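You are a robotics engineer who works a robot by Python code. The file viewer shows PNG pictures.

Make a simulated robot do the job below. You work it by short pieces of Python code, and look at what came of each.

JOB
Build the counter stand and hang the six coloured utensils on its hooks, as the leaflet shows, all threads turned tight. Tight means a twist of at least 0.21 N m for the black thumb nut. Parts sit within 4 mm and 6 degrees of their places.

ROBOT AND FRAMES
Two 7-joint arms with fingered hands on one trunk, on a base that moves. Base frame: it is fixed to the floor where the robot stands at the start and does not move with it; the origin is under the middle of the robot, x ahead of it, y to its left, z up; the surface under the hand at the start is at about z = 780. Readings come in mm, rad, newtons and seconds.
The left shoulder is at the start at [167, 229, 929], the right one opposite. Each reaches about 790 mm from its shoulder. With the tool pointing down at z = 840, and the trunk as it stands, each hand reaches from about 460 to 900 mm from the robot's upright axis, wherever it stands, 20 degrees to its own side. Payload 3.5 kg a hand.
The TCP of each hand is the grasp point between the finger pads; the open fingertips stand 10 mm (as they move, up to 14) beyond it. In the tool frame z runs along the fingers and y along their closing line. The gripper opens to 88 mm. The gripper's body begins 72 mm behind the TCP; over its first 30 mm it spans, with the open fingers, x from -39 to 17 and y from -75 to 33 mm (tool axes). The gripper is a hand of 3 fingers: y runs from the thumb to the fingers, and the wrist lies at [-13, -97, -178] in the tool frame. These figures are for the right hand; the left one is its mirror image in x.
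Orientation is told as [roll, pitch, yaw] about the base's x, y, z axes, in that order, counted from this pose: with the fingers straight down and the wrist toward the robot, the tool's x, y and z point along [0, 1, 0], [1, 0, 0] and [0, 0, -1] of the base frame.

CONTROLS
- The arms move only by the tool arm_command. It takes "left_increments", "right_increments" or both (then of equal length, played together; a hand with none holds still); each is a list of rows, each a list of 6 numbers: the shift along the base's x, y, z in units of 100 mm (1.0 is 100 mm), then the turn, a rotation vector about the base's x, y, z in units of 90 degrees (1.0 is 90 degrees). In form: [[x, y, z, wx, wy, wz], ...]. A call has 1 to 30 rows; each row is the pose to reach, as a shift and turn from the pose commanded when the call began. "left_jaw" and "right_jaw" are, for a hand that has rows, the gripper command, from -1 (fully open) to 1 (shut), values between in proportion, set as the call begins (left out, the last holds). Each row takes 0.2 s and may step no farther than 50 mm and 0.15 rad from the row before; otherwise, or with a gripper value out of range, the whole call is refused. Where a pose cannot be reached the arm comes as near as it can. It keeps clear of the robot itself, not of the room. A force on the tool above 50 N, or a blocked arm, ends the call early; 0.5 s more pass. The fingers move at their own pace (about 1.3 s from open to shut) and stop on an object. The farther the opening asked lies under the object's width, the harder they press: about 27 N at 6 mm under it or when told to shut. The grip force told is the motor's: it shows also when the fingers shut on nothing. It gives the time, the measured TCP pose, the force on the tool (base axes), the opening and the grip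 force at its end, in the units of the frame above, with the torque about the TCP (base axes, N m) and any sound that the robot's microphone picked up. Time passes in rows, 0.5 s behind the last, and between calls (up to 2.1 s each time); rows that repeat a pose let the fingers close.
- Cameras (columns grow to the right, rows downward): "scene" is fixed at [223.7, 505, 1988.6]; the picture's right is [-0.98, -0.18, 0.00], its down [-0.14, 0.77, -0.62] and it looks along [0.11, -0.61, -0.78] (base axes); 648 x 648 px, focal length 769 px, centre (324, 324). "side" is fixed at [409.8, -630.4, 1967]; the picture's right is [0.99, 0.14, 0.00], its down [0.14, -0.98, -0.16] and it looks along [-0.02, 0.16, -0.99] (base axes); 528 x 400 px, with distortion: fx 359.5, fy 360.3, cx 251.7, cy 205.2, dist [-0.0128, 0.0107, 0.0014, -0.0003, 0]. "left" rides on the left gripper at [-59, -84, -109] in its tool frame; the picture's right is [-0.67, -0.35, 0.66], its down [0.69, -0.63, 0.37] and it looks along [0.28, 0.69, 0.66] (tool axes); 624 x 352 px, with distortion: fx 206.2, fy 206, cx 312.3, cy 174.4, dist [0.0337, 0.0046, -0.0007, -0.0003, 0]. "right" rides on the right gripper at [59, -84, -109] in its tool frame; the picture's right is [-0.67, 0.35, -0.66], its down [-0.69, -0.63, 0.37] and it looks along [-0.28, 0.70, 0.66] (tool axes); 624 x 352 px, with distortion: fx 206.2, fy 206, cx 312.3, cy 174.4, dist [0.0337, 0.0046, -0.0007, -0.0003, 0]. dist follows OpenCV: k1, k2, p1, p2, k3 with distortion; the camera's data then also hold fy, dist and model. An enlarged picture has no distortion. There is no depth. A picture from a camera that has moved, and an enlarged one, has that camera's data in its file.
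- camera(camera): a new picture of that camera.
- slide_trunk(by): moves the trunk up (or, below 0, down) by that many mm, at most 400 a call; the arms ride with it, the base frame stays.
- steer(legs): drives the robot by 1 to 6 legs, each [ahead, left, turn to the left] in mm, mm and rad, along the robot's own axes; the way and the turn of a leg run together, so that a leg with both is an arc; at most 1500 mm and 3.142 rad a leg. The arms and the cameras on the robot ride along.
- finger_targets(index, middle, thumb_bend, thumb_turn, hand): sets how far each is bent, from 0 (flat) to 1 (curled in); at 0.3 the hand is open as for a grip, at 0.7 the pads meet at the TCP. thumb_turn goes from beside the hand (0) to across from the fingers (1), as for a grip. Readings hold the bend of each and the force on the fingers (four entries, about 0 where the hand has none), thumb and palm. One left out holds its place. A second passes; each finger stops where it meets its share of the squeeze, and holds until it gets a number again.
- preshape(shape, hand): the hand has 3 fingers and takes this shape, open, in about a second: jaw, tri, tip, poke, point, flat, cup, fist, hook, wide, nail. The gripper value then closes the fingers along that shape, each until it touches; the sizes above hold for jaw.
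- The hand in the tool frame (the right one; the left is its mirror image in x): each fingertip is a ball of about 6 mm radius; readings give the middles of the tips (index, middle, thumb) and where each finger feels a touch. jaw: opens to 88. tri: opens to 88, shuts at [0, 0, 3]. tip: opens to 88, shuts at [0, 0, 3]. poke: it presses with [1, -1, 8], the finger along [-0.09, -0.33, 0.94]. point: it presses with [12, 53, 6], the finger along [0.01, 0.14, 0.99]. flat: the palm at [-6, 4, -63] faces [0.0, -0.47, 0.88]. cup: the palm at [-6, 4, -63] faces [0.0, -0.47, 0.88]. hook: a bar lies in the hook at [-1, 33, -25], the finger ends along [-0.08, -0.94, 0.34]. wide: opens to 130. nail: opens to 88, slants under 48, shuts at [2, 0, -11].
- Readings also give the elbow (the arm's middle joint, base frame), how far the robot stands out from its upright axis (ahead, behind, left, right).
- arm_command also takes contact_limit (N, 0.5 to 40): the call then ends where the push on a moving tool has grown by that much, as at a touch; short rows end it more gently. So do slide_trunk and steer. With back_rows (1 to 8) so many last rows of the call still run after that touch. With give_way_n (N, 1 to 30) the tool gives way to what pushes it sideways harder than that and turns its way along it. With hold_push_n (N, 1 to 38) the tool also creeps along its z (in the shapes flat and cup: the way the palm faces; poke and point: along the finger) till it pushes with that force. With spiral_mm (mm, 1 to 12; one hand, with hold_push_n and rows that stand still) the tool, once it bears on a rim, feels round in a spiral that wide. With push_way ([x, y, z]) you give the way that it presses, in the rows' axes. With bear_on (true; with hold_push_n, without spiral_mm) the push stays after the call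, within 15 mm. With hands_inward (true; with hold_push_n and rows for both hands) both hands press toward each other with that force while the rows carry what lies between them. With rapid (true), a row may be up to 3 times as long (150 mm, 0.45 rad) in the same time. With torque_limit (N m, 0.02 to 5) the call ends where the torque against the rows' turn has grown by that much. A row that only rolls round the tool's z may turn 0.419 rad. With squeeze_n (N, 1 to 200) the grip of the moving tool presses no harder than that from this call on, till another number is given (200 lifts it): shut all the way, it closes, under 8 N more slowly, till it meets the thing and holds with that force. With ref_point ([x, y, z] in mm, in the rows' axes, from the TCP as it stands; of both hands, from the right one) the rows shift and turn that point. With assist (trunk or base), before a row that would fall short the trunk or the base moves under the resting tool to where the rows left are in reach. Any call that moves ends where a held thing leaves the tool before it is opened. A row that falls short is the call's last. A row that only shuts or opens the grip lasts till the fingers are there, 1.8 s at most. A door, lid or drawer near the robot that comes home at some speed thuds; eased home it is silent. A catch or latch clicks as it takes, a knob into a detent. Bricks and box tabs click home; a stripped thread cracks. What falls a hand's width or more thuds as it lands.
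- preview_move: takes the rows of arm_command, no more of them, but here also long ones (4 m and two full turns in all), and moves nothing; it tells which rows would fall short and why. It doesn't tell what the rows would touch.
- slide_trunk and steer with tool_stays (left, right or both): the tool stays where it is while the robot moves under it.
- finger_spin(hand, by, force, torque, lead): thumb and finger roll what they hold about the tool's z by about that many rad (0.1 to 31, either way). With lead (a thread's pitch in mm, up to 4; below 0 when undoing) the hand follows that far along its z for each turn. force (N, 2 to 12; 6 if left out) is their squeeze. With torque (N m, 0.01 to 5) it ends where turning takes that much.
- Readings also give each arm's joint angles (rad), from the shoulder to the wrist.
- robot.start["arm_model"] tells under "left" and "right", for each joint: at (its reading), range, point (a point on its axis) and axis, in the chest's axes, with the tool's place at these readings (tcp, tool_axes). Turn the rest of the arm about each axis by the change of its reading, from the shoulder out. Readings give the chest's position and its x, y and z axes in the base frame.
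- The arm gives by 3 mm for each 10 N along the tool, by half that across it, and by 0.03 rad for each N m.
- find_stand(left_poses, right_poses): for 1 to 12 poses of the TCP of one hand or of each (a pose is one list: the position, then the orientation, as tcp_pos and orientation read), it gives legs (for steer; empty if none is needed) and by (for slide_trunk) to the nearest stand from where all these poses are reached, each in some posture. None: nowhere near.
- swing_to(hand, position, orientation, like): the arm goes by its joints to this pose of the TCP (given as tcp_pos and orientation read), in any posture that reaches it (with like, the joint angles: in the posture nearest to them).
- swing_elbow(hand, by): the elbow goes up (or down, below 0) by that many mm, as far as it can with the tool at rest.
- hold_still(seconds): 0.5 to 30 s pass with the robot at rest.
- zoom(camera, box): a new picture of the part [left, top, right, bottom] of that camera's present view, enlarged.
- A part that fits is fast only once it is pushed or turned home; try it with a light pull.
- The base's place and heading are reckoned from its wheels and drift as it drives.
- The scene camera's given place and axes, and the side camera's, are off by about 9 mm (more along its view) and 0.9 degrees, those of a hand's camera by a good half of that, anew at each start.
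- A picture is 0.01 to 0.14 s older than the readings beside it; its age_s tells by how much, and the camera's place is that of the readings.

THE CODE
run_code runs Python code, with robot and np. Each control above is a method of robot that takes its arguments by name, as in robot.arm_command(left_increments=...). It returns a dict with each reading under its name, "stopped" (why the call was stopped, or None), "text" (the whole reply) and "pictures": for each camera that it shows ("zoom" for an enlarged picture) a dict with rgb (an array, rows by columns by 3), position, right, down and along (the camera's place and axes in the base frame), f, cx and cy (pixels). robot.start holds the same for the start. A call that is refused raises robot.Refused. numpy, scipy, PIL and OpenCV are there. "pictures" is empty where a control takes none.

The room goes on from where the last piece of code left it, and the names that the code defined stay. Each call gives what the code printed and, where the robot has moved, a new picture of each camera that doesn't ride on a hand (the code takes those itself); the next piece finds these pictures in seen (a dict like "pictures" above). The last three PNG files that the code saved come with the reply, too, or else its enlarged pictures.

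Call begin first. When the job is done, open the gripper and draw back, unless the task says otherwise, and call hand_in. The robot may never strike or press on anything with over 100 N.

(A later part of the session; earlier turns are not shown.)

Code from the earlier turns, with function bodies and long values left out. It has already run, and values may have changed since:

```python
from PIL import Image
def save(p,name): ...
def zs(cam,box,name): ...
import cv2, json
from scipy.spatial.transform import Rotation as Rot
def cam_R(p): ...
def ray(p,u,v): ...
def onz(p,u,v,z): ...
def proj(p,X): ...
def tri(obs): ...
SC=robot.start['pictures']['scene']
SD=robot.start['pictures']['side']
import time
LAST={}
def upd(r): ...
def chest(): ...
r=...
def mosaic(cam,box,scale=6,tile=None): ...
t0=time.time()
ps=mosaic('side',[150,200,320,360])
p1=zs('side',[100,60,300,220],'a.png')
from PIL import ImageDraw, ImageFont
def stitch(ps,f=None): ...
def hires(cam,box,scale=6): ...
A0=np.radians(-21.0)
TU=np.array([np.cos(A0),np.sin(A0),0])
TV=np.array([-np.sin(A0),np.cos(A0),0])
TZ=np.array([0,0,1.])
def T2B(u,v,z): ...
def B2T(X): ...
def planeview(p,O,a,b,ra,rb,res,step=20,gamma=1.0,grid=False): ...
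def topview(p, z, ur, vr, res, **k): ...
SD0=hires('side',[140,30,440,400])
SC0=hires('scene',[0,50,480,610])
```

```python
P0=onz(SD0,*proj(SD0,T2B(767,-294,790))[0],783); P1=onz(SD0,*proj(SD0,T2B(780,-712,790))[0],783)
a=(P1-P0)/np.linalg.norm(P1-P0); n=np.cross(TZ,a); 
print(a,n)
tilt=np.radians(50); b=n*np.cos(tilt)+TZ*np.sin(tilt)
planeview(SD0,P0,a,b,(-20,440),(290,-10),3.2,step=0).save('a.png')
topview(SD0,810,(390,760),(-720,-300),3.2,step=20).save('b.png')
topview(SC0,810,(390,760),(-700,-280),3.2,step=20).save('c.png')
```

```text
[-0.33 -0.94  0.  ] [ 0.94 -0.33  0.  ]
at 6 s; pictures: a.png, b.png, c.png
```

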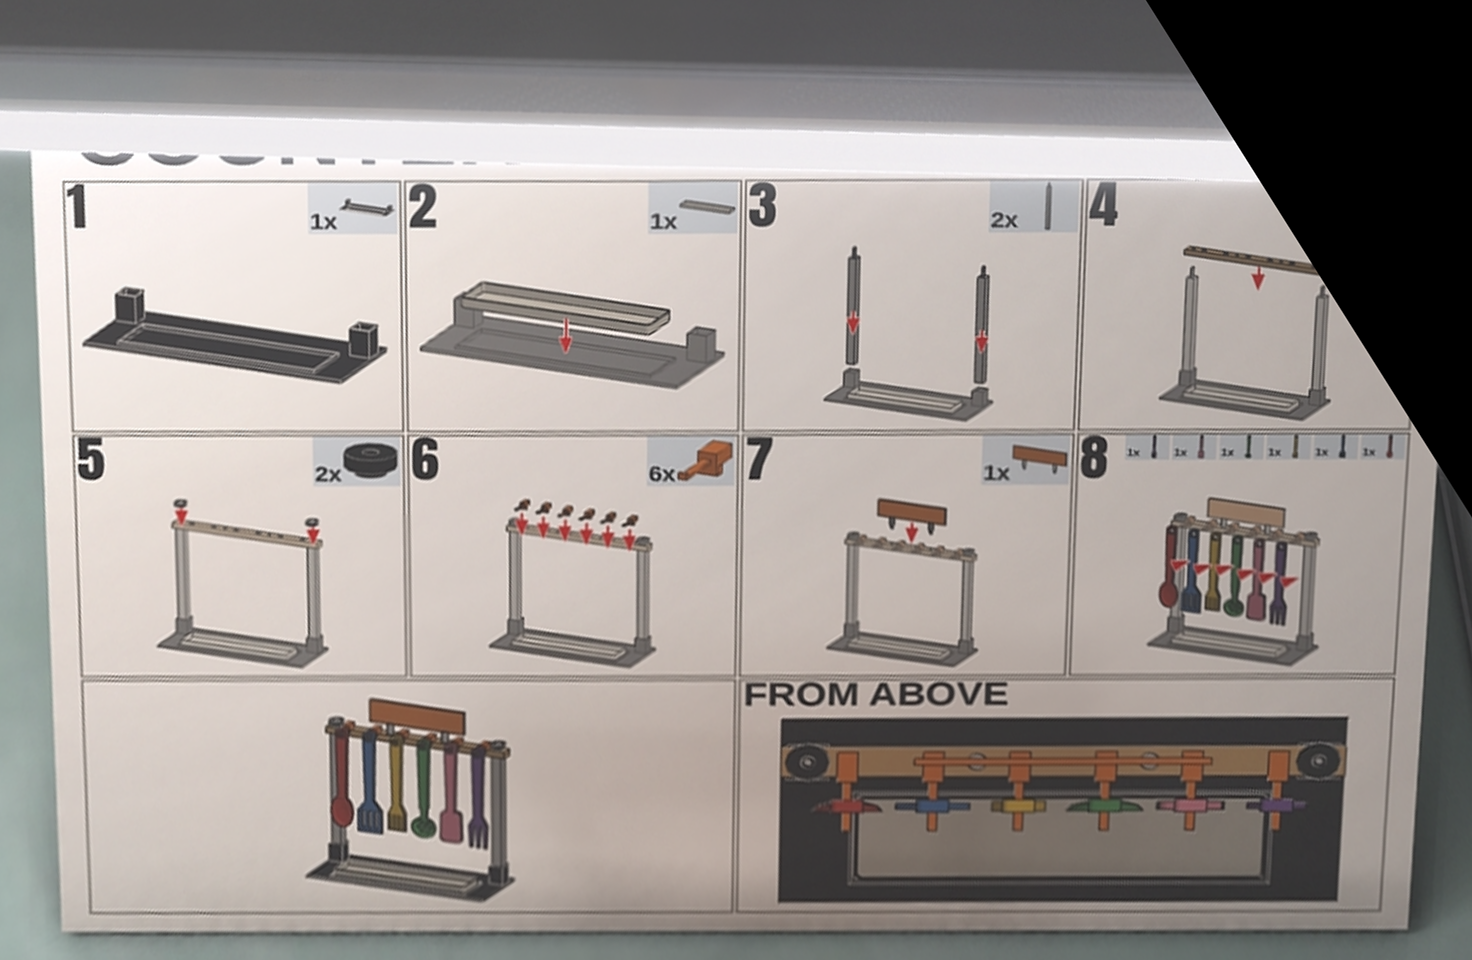

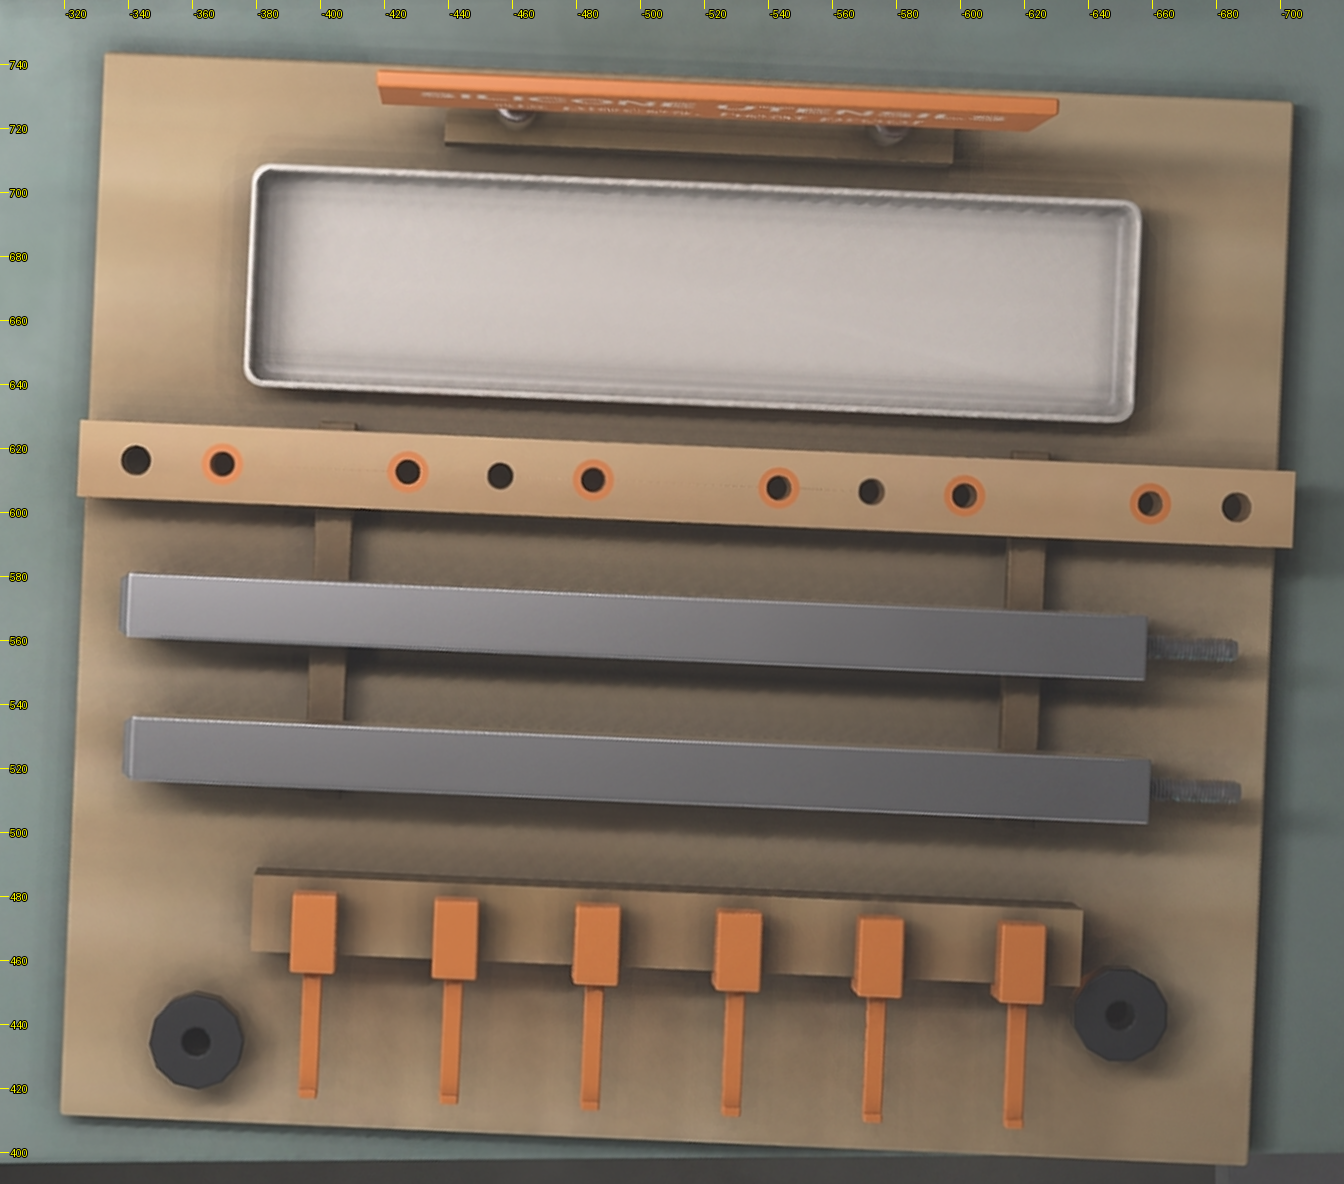

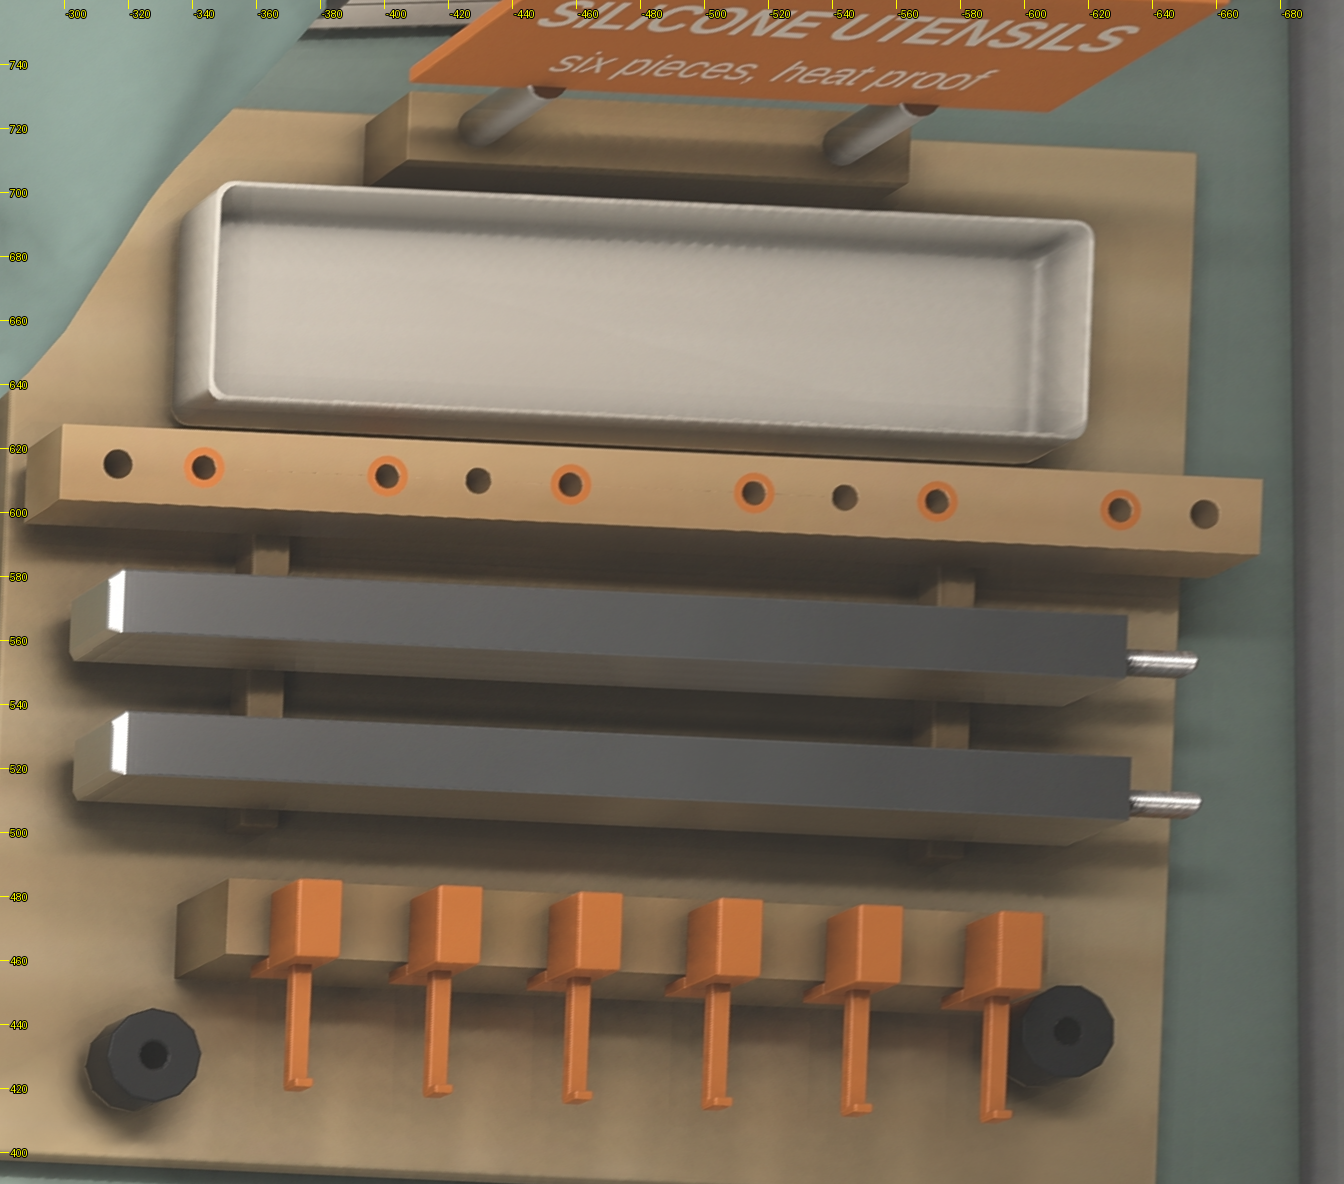

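```python
AM=robot.start['arm_model']
def rotv(a,t): return Rot.from_rotvec(np.array(a,float)/np.linalg.norm(a)*t).as_matrix()
def _rod(a,t):
    K=np.array([[0,-a[2],a[1]],[a[2],0,-a[0]],[-a[1],a[0],0]]); return np.eye(3)+np.sin(t)*K+(1-np.cos(t))*K@K
MOD={h:dict(at=np.array(AM[h]['at']),rng=np.array(AM[h]['range']),pt=np.array(AM[h]['point']),ax=np.array([np.array(a)/np.linalg.norm(a) for a in AM[h]['axis']]),tcp=np.array(AM[h]['tcp']),R=Rot.from_matrix(np.array(AM[h]['tool_axes']).T).as_matrix()) for h in('left','right')}
def fk(h,q):
    m=MOD[h];R=np.eye(3);t=np.zeros(3);P=[];A=[]
    for i in range(7):
        P.append(R@m['pt'][i]+t);A.append(R@m['ax'][i])
        Ri=_rod(m['ax'][i],q[i]-m['at'][i]); t=t+R@(m['pt'][i]-Ri@m['pt'][i]); R=R@Ri
    return R@m['tcp']+t,R@m['R'],np.array(P),np.array(A)
R0=np.array([[0,1,0],[1,0,0],[0,0,-1.]]).T
def ori2R(o): return Rot.from_euler('xyz',o).as_matrix()@R0
def R2ori(R): return Rot.from_matrix(R@R0.T).as_euler('xyz')
c,A=chest()
for h in('left','right'):
    p,R,P,_=fk(h,LAST[h+'_joint angles']); print(c+p@A,LAST[h+'_tcp_pos'],R2ori(A.T@R),c+P[3]@A,LAST[h+'_elbow'])
HS=np.array([-25,0,75,150,225,300,430]);CX=np.array([125,109.7,67.8,32.3,4,-17.8,-30]);CZ=np.array([884,915.8,1007.5,1094,1172.7,1250,1380]);CP=np.radians([31,27.8,19.3,12.1,6.3,2.8,0])
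def chest_at(x,y,th,hh):
    Rz=rotv([0,0,1],th); c=np.array([x,y,0])+Rz@np.array([np.interp(hh,HS,CX),-1.5,np.interp(hh,HS,CZ)])
    return c,(Rz@rotv([0,1,0],np.interp(hh,HS,CP))).T
def ik(h,pos,R,ch,q0,it=60,marg=0.03,center=0.0):
    c,A=ch; pt=A@(np.array(pos)-c);Rt=A@R;q=np.array(q0,float);m=MOD[h];lo=m['rng'][:,0]+marg;hi=m['rng'][:,1]-marg
    for k in range(it):
        p,Rc,P,Ax=fk(h,q);e=np.r_[(pt-p)/300,Rot.from_matrix(Rt@Rc.T).as_rotvec()]
        if np.linalg.norm(e)<1e-3: break
        J=np.r_[np.cross(Ax,p-P).T/300,Ax.T]
        w=np.ones(7)
        for _ in range(3):
            Jw=J*w;dq=w*(Jw.T@np.linalg.solve(Jw@Jw.T+2e-3*np.eye(6),e))
            bad=((q<=lo+1e-6)&(dq<0))|((q>=hi-1e-6)&(dq>0))
            if not bad.any(): break
            w[bad]=0
        s=np.abs(dq).max(); 
        if s>0.4: dq*=0.4/s
        q=np.clip(q+dq,lo,hi)
    return q,np.linalg.norm(e)
rng=np.random.default_rng(0)
def iks(h,pos,R,ch,n=20):
    m=MOD[h];out=[]
    for k in range(n):
        q0=m['rng'][:,0]+rng.random(7)*(m['rng'][:,1]-m['rng'][:,0])
        q,e=ik(h,pos,R,ch,q0)
        if e<2e-3:
            P=fk(h,q)[2];el=ch[0]+P[3]@ch[1]
            out.append((min((q-m['rng'][:,0]).min(),(m['rng'][:,1]-q).min()),q,el))
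    out.sort(key=lambda x:-x[0]); return out
for h in('left','right'):
    m=MOD[h]; print(h,[ (m['R'].T@(m['pt'][i]-m['tcp'])).round() for i in(4,5,6)],m['R'].T@m['ax'][6], [np.linalg.norm(m['pt'][i+1]-m['pt'][i]).round() for i in range(6)])
for z in(100,200,300):
    print(z,[onz(p1,u,v,z)[:2].round() for u,v in [(357,140),(335,100),(345,262),(305,295),(140,262),(125,235)]])
```

```text
[ 542.71  -51.03 1413.31] [548.0, -51.4, 1409.9] [-0. -0.  0.] [ 283.23  133.76 1427.58] [284.8, 133.6, 1427.0]
[ 382.31 -420.34 1304.16] [388.6, -421.3, 1300.8] [ 0.   -0.01 -0.  ] [   8.28 -488.26 1423.14] [11.4, -487.7, 1424.4]
left [array([ 185., -136.,  -96.]), array([  13.,  -97., -178.]), array([  13.,  -64., -134.])] [ 0.  -0.6 -0.8] [np.float64(67.0), np.float64(90.0), np.float64(213.0), np.float64(96.0), np.float64(194.0), np.float64(55.0)]
right [array([ -54., -267.,  -94.]), array([ -13.,  -97., -178.]), array([ -13.,  -64., -134.])] [0.  0.6 0.8] [np.float64(67.0), np.float64(90.0), np.float64(213.0), np.float64(96.0), np.float64(194.0), np.float64(55.0)]
100 [array([219., 152.]), array([156., 238.]), array([ 234., -126.]), array([ 160., -210.]), array([-203., -188.]), array([-247., -133.])]
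200 [array([229., 111.]), array([170., 192.]), array([ 243., -153.]), array([ 173., -232.]), array([-171., -211.]), array([-212., -159.])]
300 [array([239.,  69.]), array([184., 145.]), array([ 253., -180.]), array([ 187., -255.]), array([-138., -235.]), array([-176., -186.])]
at 6 s; pictures: none, as the robot has not moved
```

```python
def pose(h): return np.array(LAST[h+'_tcp_pos'],float),ori2R(LAST[h+'_orientation'])
def Rtool(z,y):
    z=np.array(z,float);z/=np.linalg.norm(z);y=np.array(y,float);y=y-z*(y@z);y/=np.linalg.norm(y);return np.array([np.cross(y,z),y,z]).T
def rows_to(h,way,step=40,ang=0.13,start=None):
    p0,Ra=start or pose(h);pc,Rc=p0,Ra;rows=[]
    for p,R in way:
        p=pc if p is None else np.array(p,float);R=Rc if R is None else R
        rv=Rot.from_matrix(R@Rc.T).as_rotvec();n=max(1,int(np.ceil(max(np.linalg.norm(p-pc)/step,np.linalg.norm(rv)/ang))))
        for k in range(1,n+1):
            Rk=Rot.from_rotvec(rv*k/n).as_matrix()@Rc
            rows.append([float(x) for x in np.r_[(pc+(p-pc)*k/n-p0)/100,Rot.from_matrix(Rk@Ra.T).as_rotvec()/(np.pi/2)]])
        pc,Rc=p,R
    return rows
def preview(h,way,**k):
    r=robot.preview_move(**{h+'_increments':rows_to(h,way,**k)}); return r['text']
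def brief(h,r=None):
    r=r or LAST
    print(h,'stop:',r.get('stopped'),'T',B2T(r[h+'_tcp_pos']).round(1),'F',r[h+'_wrist_force'],'M',r[h+'_wrist_torque'],'gap',r[h+'_finger_gap'],'grip',r[h+'_grip_force'],'q',np.round(r[h+'_joint angles'],2),'elbT',B2T(r[h+'_elbow']).round())
def look(cam): return robot.camera(camera=cam)['pictures'][cam]
print(robot.find_stand(right_poses=[[*T2B(908,155,1125),0,0,A0]])['text'])
print(robot.find_stand(right_poses=[[*T2B(908,-190,1125),0,0,A0]])['text'])
Image.fromarray(SC0['rgb'][1500:,900:]).resize((990,930)).save('a.png')
zs('side',[0,100,220,400],'b.png');
```

```text
legs: [[150.0, 0.0, 0.0], [0.0, 0.0, 1.047]]
by: 0.0
legs: [[75.0, -150.0, 0.0], [0.0, 0.0, 1.047]]
by: 0.0
at 6 s; pictures: scene, side, a.png, b.png
```

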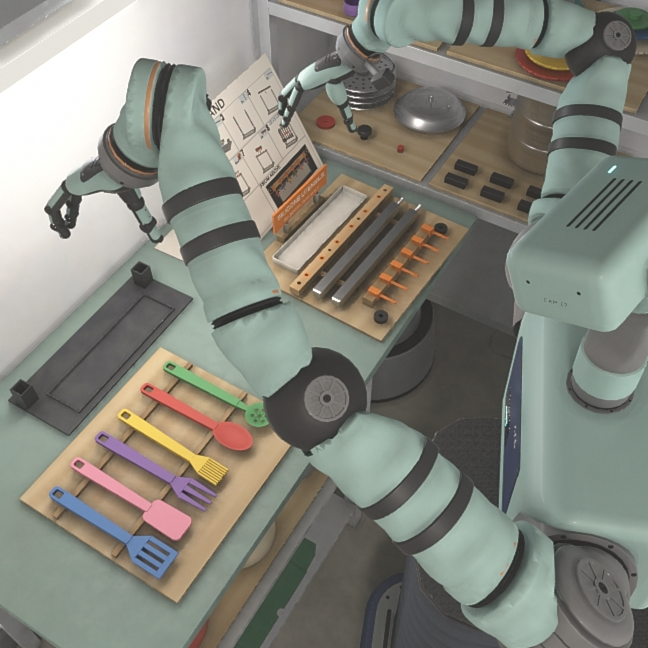

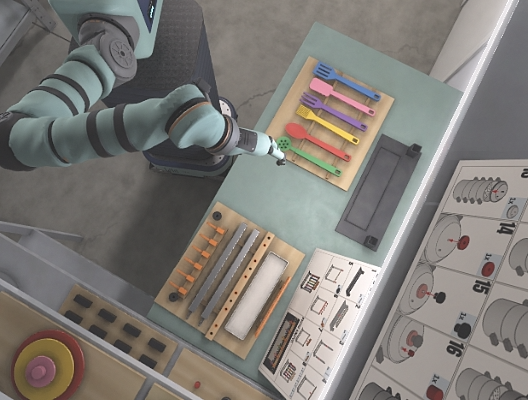

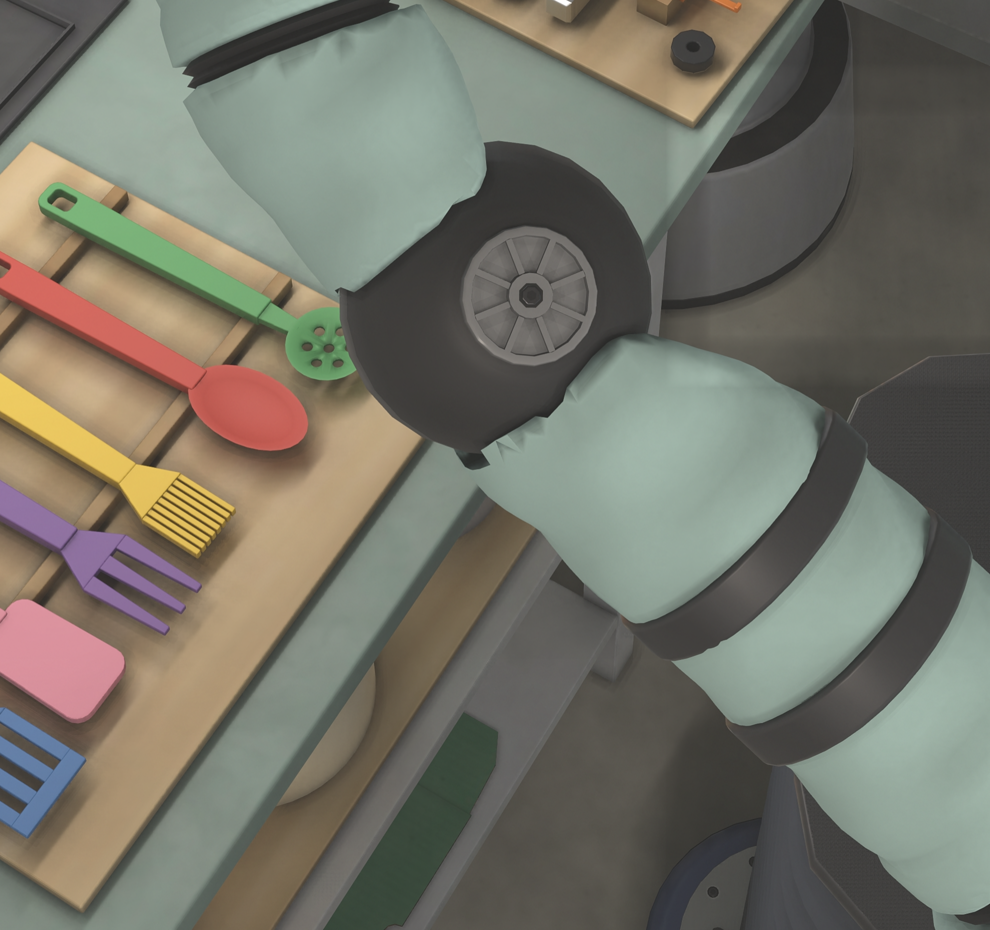

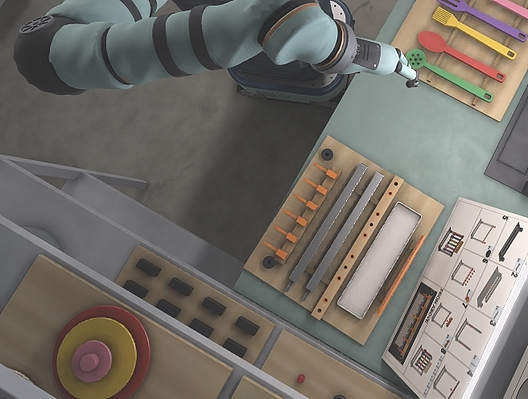

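```python
for n,(u,v),z in [('legfoot',(612,681),0),('legfoot2',(632,655),0),('bin',(760,285),0),('bin2',(845,190),0),('bin3',(670,308),0),('skirt',(862,398),600),('skirt',(930,355),600),('skirt',(770,768),600),('bumper',(650,920),200),('bumper',(700,838),200)]:
    X=onz(SC0,900+2*u,1500+2*v,z);print(n,X.round(),B2T(X).round())
def stance(u,v,deg,hh):
    b=T2B(u,v,0); return chest_at(b[0],b[1],A0+np.radians(deg),hh)
def Tdir(u,v,z): return T2B(u,v,z)
def down(deg): # tool down, y (thumb->fingers) at angle deg from +u
    a=np.radians(deg); return Rtool(-TZ,Tdir(np.cos(a),np.sin(a),0))
def test(h,st,items,n=8):
    ch=stance(*st);s=''
    for name,p,R in items:
        o=iks(h,T2B(*p),R,ch,n)
        s+=' %s:%s'%(name,'%.2f'%o[0][0] if o else '--')
    print(st,s)
items=[('nutR',(908,-185,1130),down(0)),('nutL',(908,160,1130),down(0)),('nutL45',(908,160,1130),down(30)),('mid',(908,-10,1130),down(0)),('mid90',(908,-10,1130),down(90)),('trayput',(840,-10,810),down(0)),
 ('tray',(668,-505,805),down(0)),('hook1',(468,-385,820),down(90)),('hook1_0',(468,-385,820),down(0)),('hook6',(460,-610,820),down(0))]
for st in [(120,-150,0,75),(120,-150,0,150),(120,0,0,150),(120,-200,90,75),(120,-200,90,150),(70,-100,45,75),(70,-100,45,150),(70,-250,45,75)]:
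    test('right',st,items)
```

```text
legfoot [ 299. -372.    0.] [ 413. -240.    0.]
legfoot2 [ 285. -400.    0.] [ 410. -271.    0.]
bin [ 216. -823.    0.] [ 497. -691.    0.]
bin2 [ 142. -958.    0.] [ 476. -844.    0.]
bin3 [ 303. -779.    0.] [ 562. -619.    0.]
skirt [ 138. -342.  600.] [ 252. -270.  600.]
skirt [  95. -385.  600.] [ 226. -326.  600.]
skirt [171. -68. 600.] [184.  -2. 600.]
bumper [233. -97. 200.] [253.  -7. 200.]
bumper [ 204. -167.  200.] [250. -83. 200.]
(120, -150, 0, 75)  nutR:-- nutL:-- nutL45:-- mid:-- mid90:-- trayput:-- tray:0.49 hook1:0.19 hook1_0:-- hook6:0.11
(120, -150, 0, 150)  nutR:-- nutL:-- nutL45:-- mid:-- mid90:-- trayput:-- tray:0.41 hook1:0.26 hook1_0:-- hook6:0.25
(120, 0, 0, 150)  nutR:-- nutL:-- nutL45:-- mid:-- mid90:-- trayput:0.45 tray:1.07 hook1:0.61 hook1_0:0.12 hook6:0.81
(120, -200, 90, 75)  nutR:0.55 nutL:0.40 nutL45:0.41 mid:0.78 mid90:-- trayput:0.62 tray:0.09 hook1:0.11 hook1_0:0.11 hook6:0.13
(120, -200, 90, 150)  nutR:0.95 nutL:0.68 nutL45:0.81 mid:0.71 mid90:-- trayput:0.38 tray:0.48 hook1:0.03 hook1_0:0.13 hook6:0.10
(70, -100, 45, 75)  nutR:0.71 nutL:-- nutL45:-- mid:0.37 mid90:-- trayput:0.41 tray:0.13 hook1:0.43 hook1_0:-- hook6:0.29
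(70, -100, 45, 150)  nutR:0.90 nutL:-- nutL45:-- mid:0.57 mid90:-- trayput:0.55 tray:0.24 hook1:0.09 hook1_0:-- hook6:0.65
(70, -250, 45, 75)  nutR:0.51 nutL:-- nutL45:-- mid:-- mid90:-- trayput:1.05 tray:0.04 hook1:-- hook1_0:-- hook6:0.24
at 6 s; pictures: none, as the robot has not moved
```

```python
zs('scene',[0,0,300,300],'a.png'); zs('side',[330,0,528,400],'b.png')
def uz_line(p,u,v):
    o,w=ray(p,u,v);o=B2T(o);w=B2T(w);return o[[0,2]],w[[0,2]]
def inter(a,b):
    t=np.linalg.solve(np.array([a[1],-b[1]]).T,b[0]-a[0]);return a[0]+t[0]*a[1]
for s in [(0,86),(60,45),(120,0)]:
    print(s,[inter(uz_line(SC,*s),uz_line(SD,*d)).round() for d in [(380,268),(450,128)]])
print('wall foot',B2T(onz(SC,0,378,780)),B2T(onz(SC,150,243,780)))
pl=hires('left',[0,0,624,352],2); save(pl,'c.png')
```

```text
(0, 86) [array([ 771., 1447.]), array([ 774., 1445.])]
(60, 45) [array([ 771., 1448.]), array([ 774., 1446.])]
(120, 0) [array([ 769., 1455.]), array([ 772., 1453.])]
wall foot [986.57 160.58 780.  ] [ 971.99 -267.72  780.  ]
at 6 s; pictures: a.png, b.png, c.png
```

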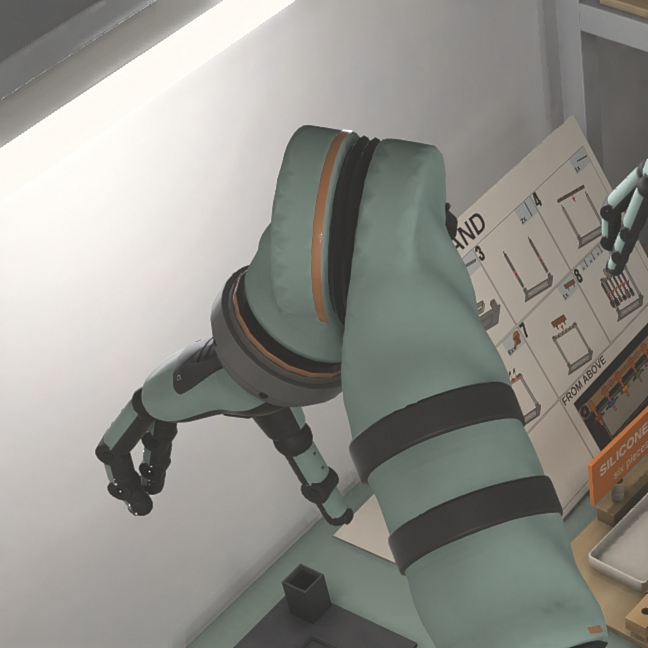

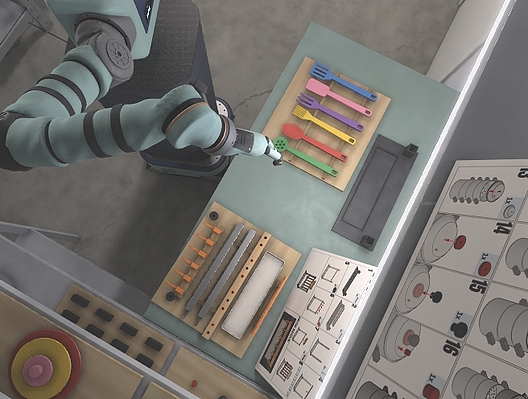

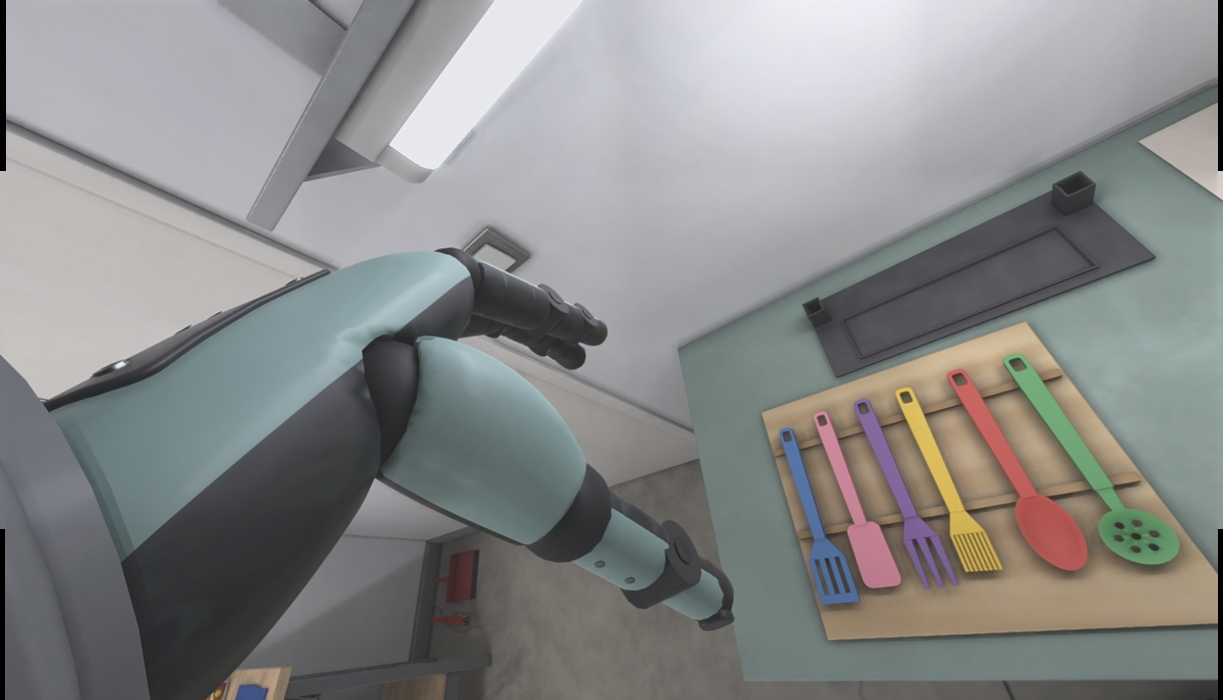

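```python
def ang(l): return np.degrees(np.arctan2(l[1][1],l[1][0]))
L={'shelf_top_edge':(300,120),'shelf_low_edge':(335,125),'lamp_hi':(380,70),'lamp_mid':(440,85),'lamp_lo':(505,85)}
S={'s1':(0,86),'s2':(0,68),'s3':(0,45),'s4':(0,33)}
Dd={'d_front':(450,128),'d_white_back':(459,130),'d_grey':(470,133)}
for k,v in L.items():
    l=uz_line(pl,*v); print(k,l[0].round(),ang(l).round(1),{n:inter(l,uz_line(SC,*s)).round() for n,s in S.items()},{n:inter(l,uz_line(SD,*s)).round() for n,s in Dd.items()})
```

```text
shelf_top_edge [ 474. 1520.] 1.1 {'s1': array([ 667., 1523.]), 's2': array([ 690., 1524.]), 's3': array([ 721., 1524.]), 's4': array([ 739., 1525.])} {'d_front': array([ 749., 1525.]), 'd_white_back': array([ 760., 1525.]), 'd_grey': array([ 774., 1525.])}
shelf_low_edge [ 474. 1520.] -2.2 {'s1': array([ 682., 1512.]), 's2': array([ 708., 1511.]), 's3': array([ 743., 1510.]), 's4': array([ 763., 1509.])} {'d_front': array([ 754., 1509.]), 'd_white_back': array([ 766., 1509.]), 'd_grey': array([ 781., 1508.])}
lamp_hi [ 474. 1520.] -3.1 {'s1': array([ 687., 1508.]), 's2': array([ 714., 1507.]), 's3': array([ 750., 1505.]), 's4': array([ 771., 1504.])} {'d_front': array([ 755., 1505.]), 'd_white_back': array([ 767., 1504.]), 'd_grey': array([ 783., 1503.])}
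lamp_mid [ 474. 1520.] -8.7 {'s1': array([ 724., 1482.]), 's2': array([ 757., 1477.]), 's3': array([ 803., 1470.]), 's4': array([ 829., 1466.])} {'d_front': array([ 765., 1475.]), 'd_white_back': array([ 778., 1473.]), 'd_grey': array([ 795., 1471.])}
lamp_lo [ 474. 1520.] -13.9 {'s1': array([ 773., 1446.]), 's2': array([ 817., 1435.]), 's3': array([ 878., 1420.]), 's4': array([ 913., 1411.])} {'d_front': array([ 774., 1445.]), 'd_white_back': array([ 789., 1442.]), 'd_grey': array([ 807., 1437.])}
at 6 s; pictures: none, as the robot has not moved
```

```python
r=upd(robot.swing_to(hand='left',position=[400,380,1150],orientation=[0,0,0])); brief('left')
ch=chest()
o=iks('left',[170,390,680],ori2R([0,0,0]),ch,20)
for m,q,el in o[:8]: print(round(m,2),q,el.round())
```

```text
left stop: None T [ 236.9  497.9 1151.1] F [-0.2, 0.4, 0.1] M [0.0, 0.02, -0.04] gap 87.8 grip 0.0 q [ 1.57 -0.17  1.48  2.24  0.16 -2.63 -0.4 ] elbT [ 256.  237. 1222.]
0.58 [-0.57  0.82 -0.38  1.71 -0.05 -0.31  0.98] [-119.  443. 1068.]
0.52 [-0.63  0.54 -0.09  1.7   0.67 -0.39  0.01] [-151.  380. 1037.]
0.52 [-0.64  0.34  0.09  1.7   0.92 -0.55 -0.37] [-156.  330. 1015.]
0.51 [-0.64  0.52 -0.07  1.7   0.71 -0.41 -0.04] [-152.  375. 1034.]
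0.51 [-0.64  0.5  -0.05  1.7   0.75 -0.43 -0.1 ] [-153.  369. 1032.]
0.32 [-0.64  0.43  0.01  1.7  -2.55  0.48  2.67] [-156.  353. 1024.]
0.16 [ 0.71  1.05 -2.4   1.72  2.02  1.27 -0.75] [ 165.  478. 1120.]
0.09 [ 0.75  1.02 -2.47  1.72  2.02  1.31 -0.72] [ 176.  471. 1118.]
at 10 s; pictures: scene, side
```

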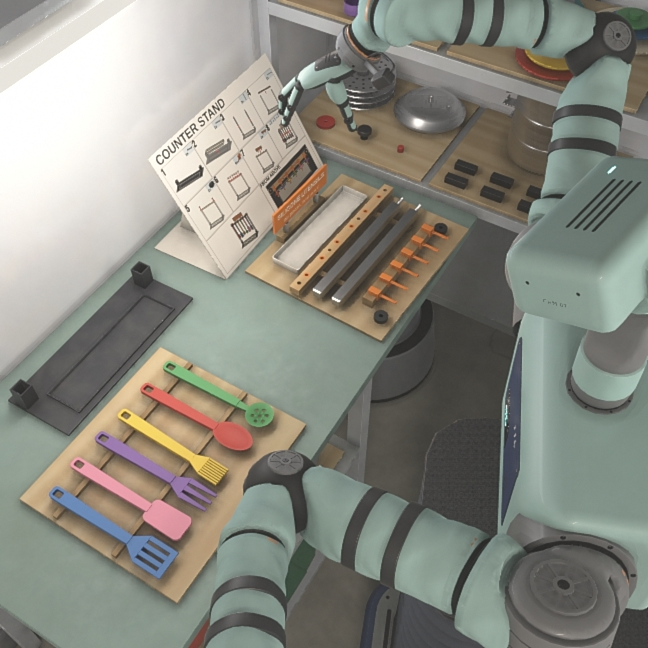

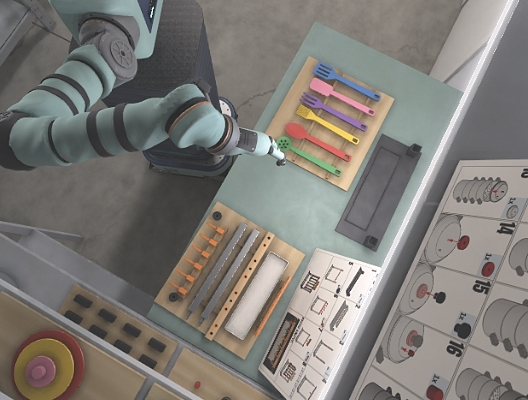

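```python
r=upd(robot.swing_to(hand='left',position=[200,380,680],orientation=[0,0,0],like=[-0.6,0.4,0.05,1.7,0.85,-0.5,-0.25])); brief('left'); print(r['stands out'])
SC0=hires('scene',[0,50,480,610])
r=upd(robot.slide_trunk(by=-150)); brief('left');brief('right'); print(r['stands out'])
```

```text
left stop: None T [ 51.6 425.8 678.7] F [-0.5, 0.1, -0.7] M [-0.01, 0.04, -0.02] gap 87.8 grip 0.1 q [-0.57  0.37  0.03  1.7   0.78 -0.55 -0.2 ] elbT [-251.  269. 1009.]
[450.0, 230.0, 443.0, 561.0]
left stop: None T [ 51.1 426.6 530.9] F [0.5, 0.3, -0.7] M [-0.01, -0.01, 0.0] gap 87.8 grip 0.0 q [-0.56  0.53 -0.08  1.77  0.55 -0.37  0.13] elbT [-244.  315.  895.]
right stop: None T [ 511.2 -254.3 1153.4] F [-0.7, -0.3, -1.2] M [0.0, -0.02, 0.01] gap 87.7 grip 0.1 q [ 1.06  2.45 -0.6   2.    2.56 -1.21  0.52] elbT [ 166. -425. 1285.]
[450.0, 231.0, 450.0, 528.0]
at 16 s; pictures: scene, side, 134_zoom.png, 135_zoom.png, 136_zoom.png
```

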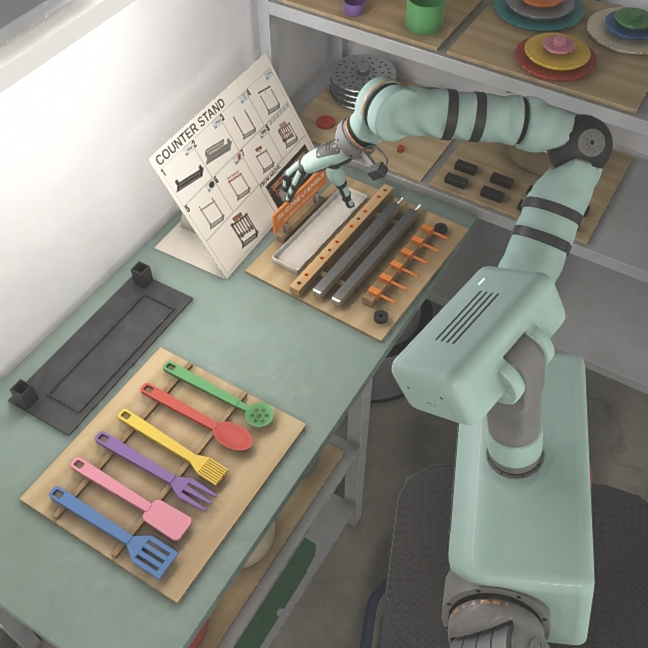

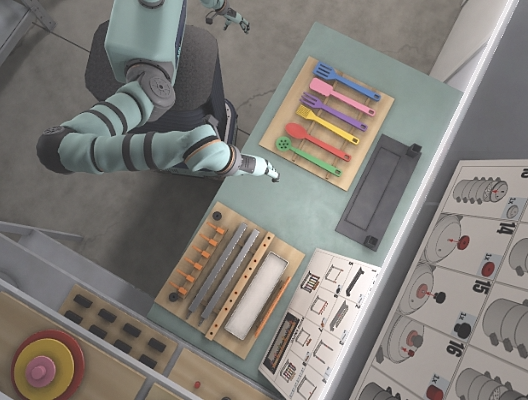

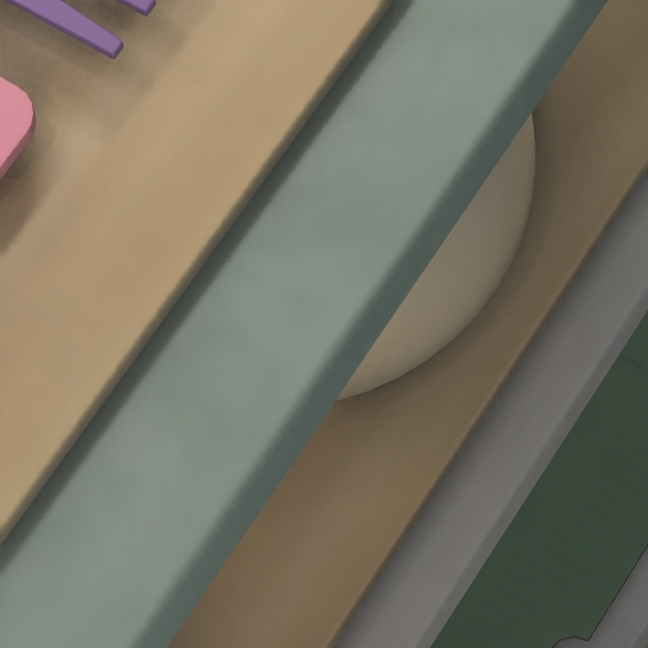

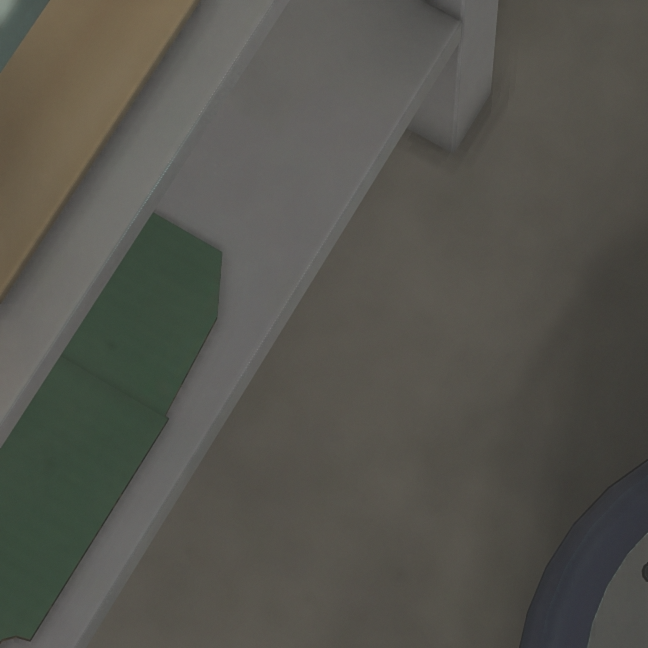

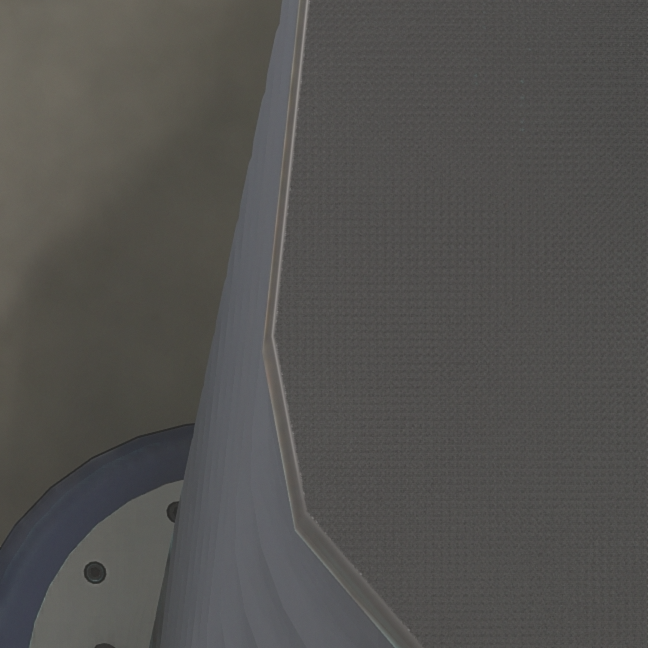

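```python
def move(h,way,step=40,ang=0.13,hold=0,jaw=None,verbose=True,check=True,**kw):
    rows=rows_to(h,way,step,ang); rows+= [rows[-1]]*hold
    assert len(rows)<=30,len(rows)
    if check:
        pv=robot.preview_move(**{h+'_increments':rows})
        if verbose=='all': print({k:v for k,v in pv.items() if k!='pictures'})
    a={h+'_increments':rows}
    if jaw is not None: a[h+'_jaw']=jaw
    r=upd(robot.arm_command(**a,**kw))
    if verbose: brief(h,r)
    return r
pv=robot.preview_move(right_increments=rows_to('right',[(T2B(560,-380,1020),down(0))])); print(pv)
pv=robot.preview_move(right_increments=rows_to('right',[(T2B(960,-380,1020),down(0))])); print(pv)
```

```text
{'stopped': None, 'text': 'every row is in reach\nright fingertips at the last pose, as now bent (base frame): [[434.0, -568.0, 1018.0], [430.0, -581.0, 1017.0], [340.0, -537.0, 1020.0]]', 'every row is in reach': '', 'right fingertips at the last pose, as now bent (base frame)': [[434.0, -568.0, 1018.0], [430.0, -581.0, 1017.0], [340.0, -537.0, 1020.0]], 'pictures': {}}
{'stopped': None, 'text': 'right hand would fall short: row 9, 10, 11, 12, 13 (row 9: the arm is stretched; short by 11.0 mm and 0.0 rad; no clear posture reaches the last pose from here; it does with the base 141.0 mm ahead and -141.0 to the left; with assist the robot looks for a place from which the rows are in reach)\nright fingertips at the last pose, as now bent (base frame): [[807.0, -711.0, 1018.0], [803.0, -725.0, 1017.0], [713.0, -680.0, 1020.0]]', 'right hand would fall short': 'row 9, 10, 11, 12, 13 (row 9: the arm is stretched; short by 11.0 mm and 0.0 rad; no clear posture reaches the last pose from here; it does with the base 141.0 mm ahead and -141.0 to the left; with assist the robot looks for a place from which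 the rows are in reach)', 'right fingertips at the last pose, as now bent (base frame)': [[807.0, -711.0, 1018.0], [803.0, -725.0, 1017.0], [713.0, -680.0, 1020.0]], 'pictures': {}}
at 16 s; pictures: scene, side
```

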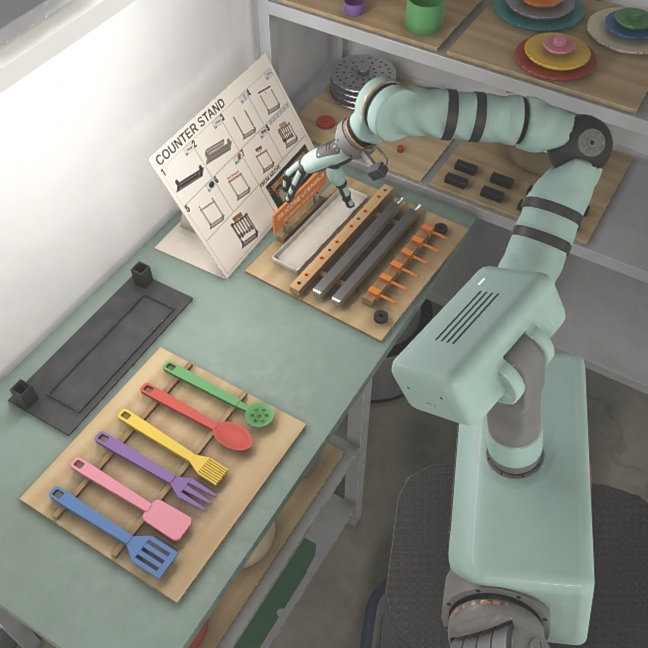

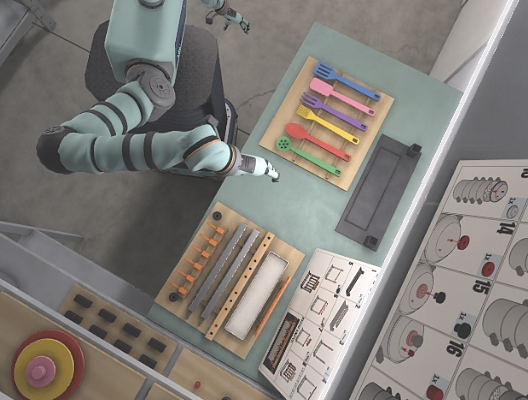

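```python
class Short(Exception): pass
def move(h,way,step=40,ang=0.13,hold=0,jaw=None,verbose=True,check=True,**kw):
    rows=rows_to(h,way,step,ang); rows+= [rows[-1]]*hold
    assert len(rows)<=30,len(rows)
    if check:
        pv=robot.preview_move(**{h+'_increments':rows})
        if 'every row is in reach' not in pv['text']: raise Short(pv['text'])
    a={h+'_increments':rows}
    if jaw is not None: a[h+'_jaw']=jaw
    r=upd(robot.arm_command(**a,**kw))
    if verbose: brief(h,r)
    return r
def handshot(scale=3,box=(0,0,624,352),h='right'):
    q=hires(h,list(box),scale); q['tcp']=pose(h); q['q']=np.array(LAST[h+'_joint angles']); return q
def tilt(R,au=0,av=0,az=0): return rotv(TZ,np.radians(az))@rotv(TU,np.radians(au))@rotv(TV,np.radians(av))@R
CAL=[]
move('right',[(T2B(560,-480,1000),down(0))],hold=2)
t0=time.time();CAL.append(handshot());print(time.time()-t0)
Image.fromarray(CAL[-1]['rgb']).save('a.png')
q=CAL[-1];p,R=q['tcp'];print(R.T@(q['position']-p),R.T@cam_R(q))
```

```text
right stop: None T [ 559.6 -478.9  999.5] F [0.3, -1.0, 0.2] M [-0.01, 0.0, -0.01] gap 87.7 grip 0.1 q [ 1.34  2.36 -1.48  1.7   2.26 -0.84  0.19] elbT [ 182. -460. 1231.]
18.258044958114624
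[  58.36  -83.53 -110.29] [[-0.67 -0.69 -0.29]
 [ 0.35 -0.63  0.69]
 [-0.66  0.36  0.66]]
at 19 s; pictures: scene, side, a.png
```

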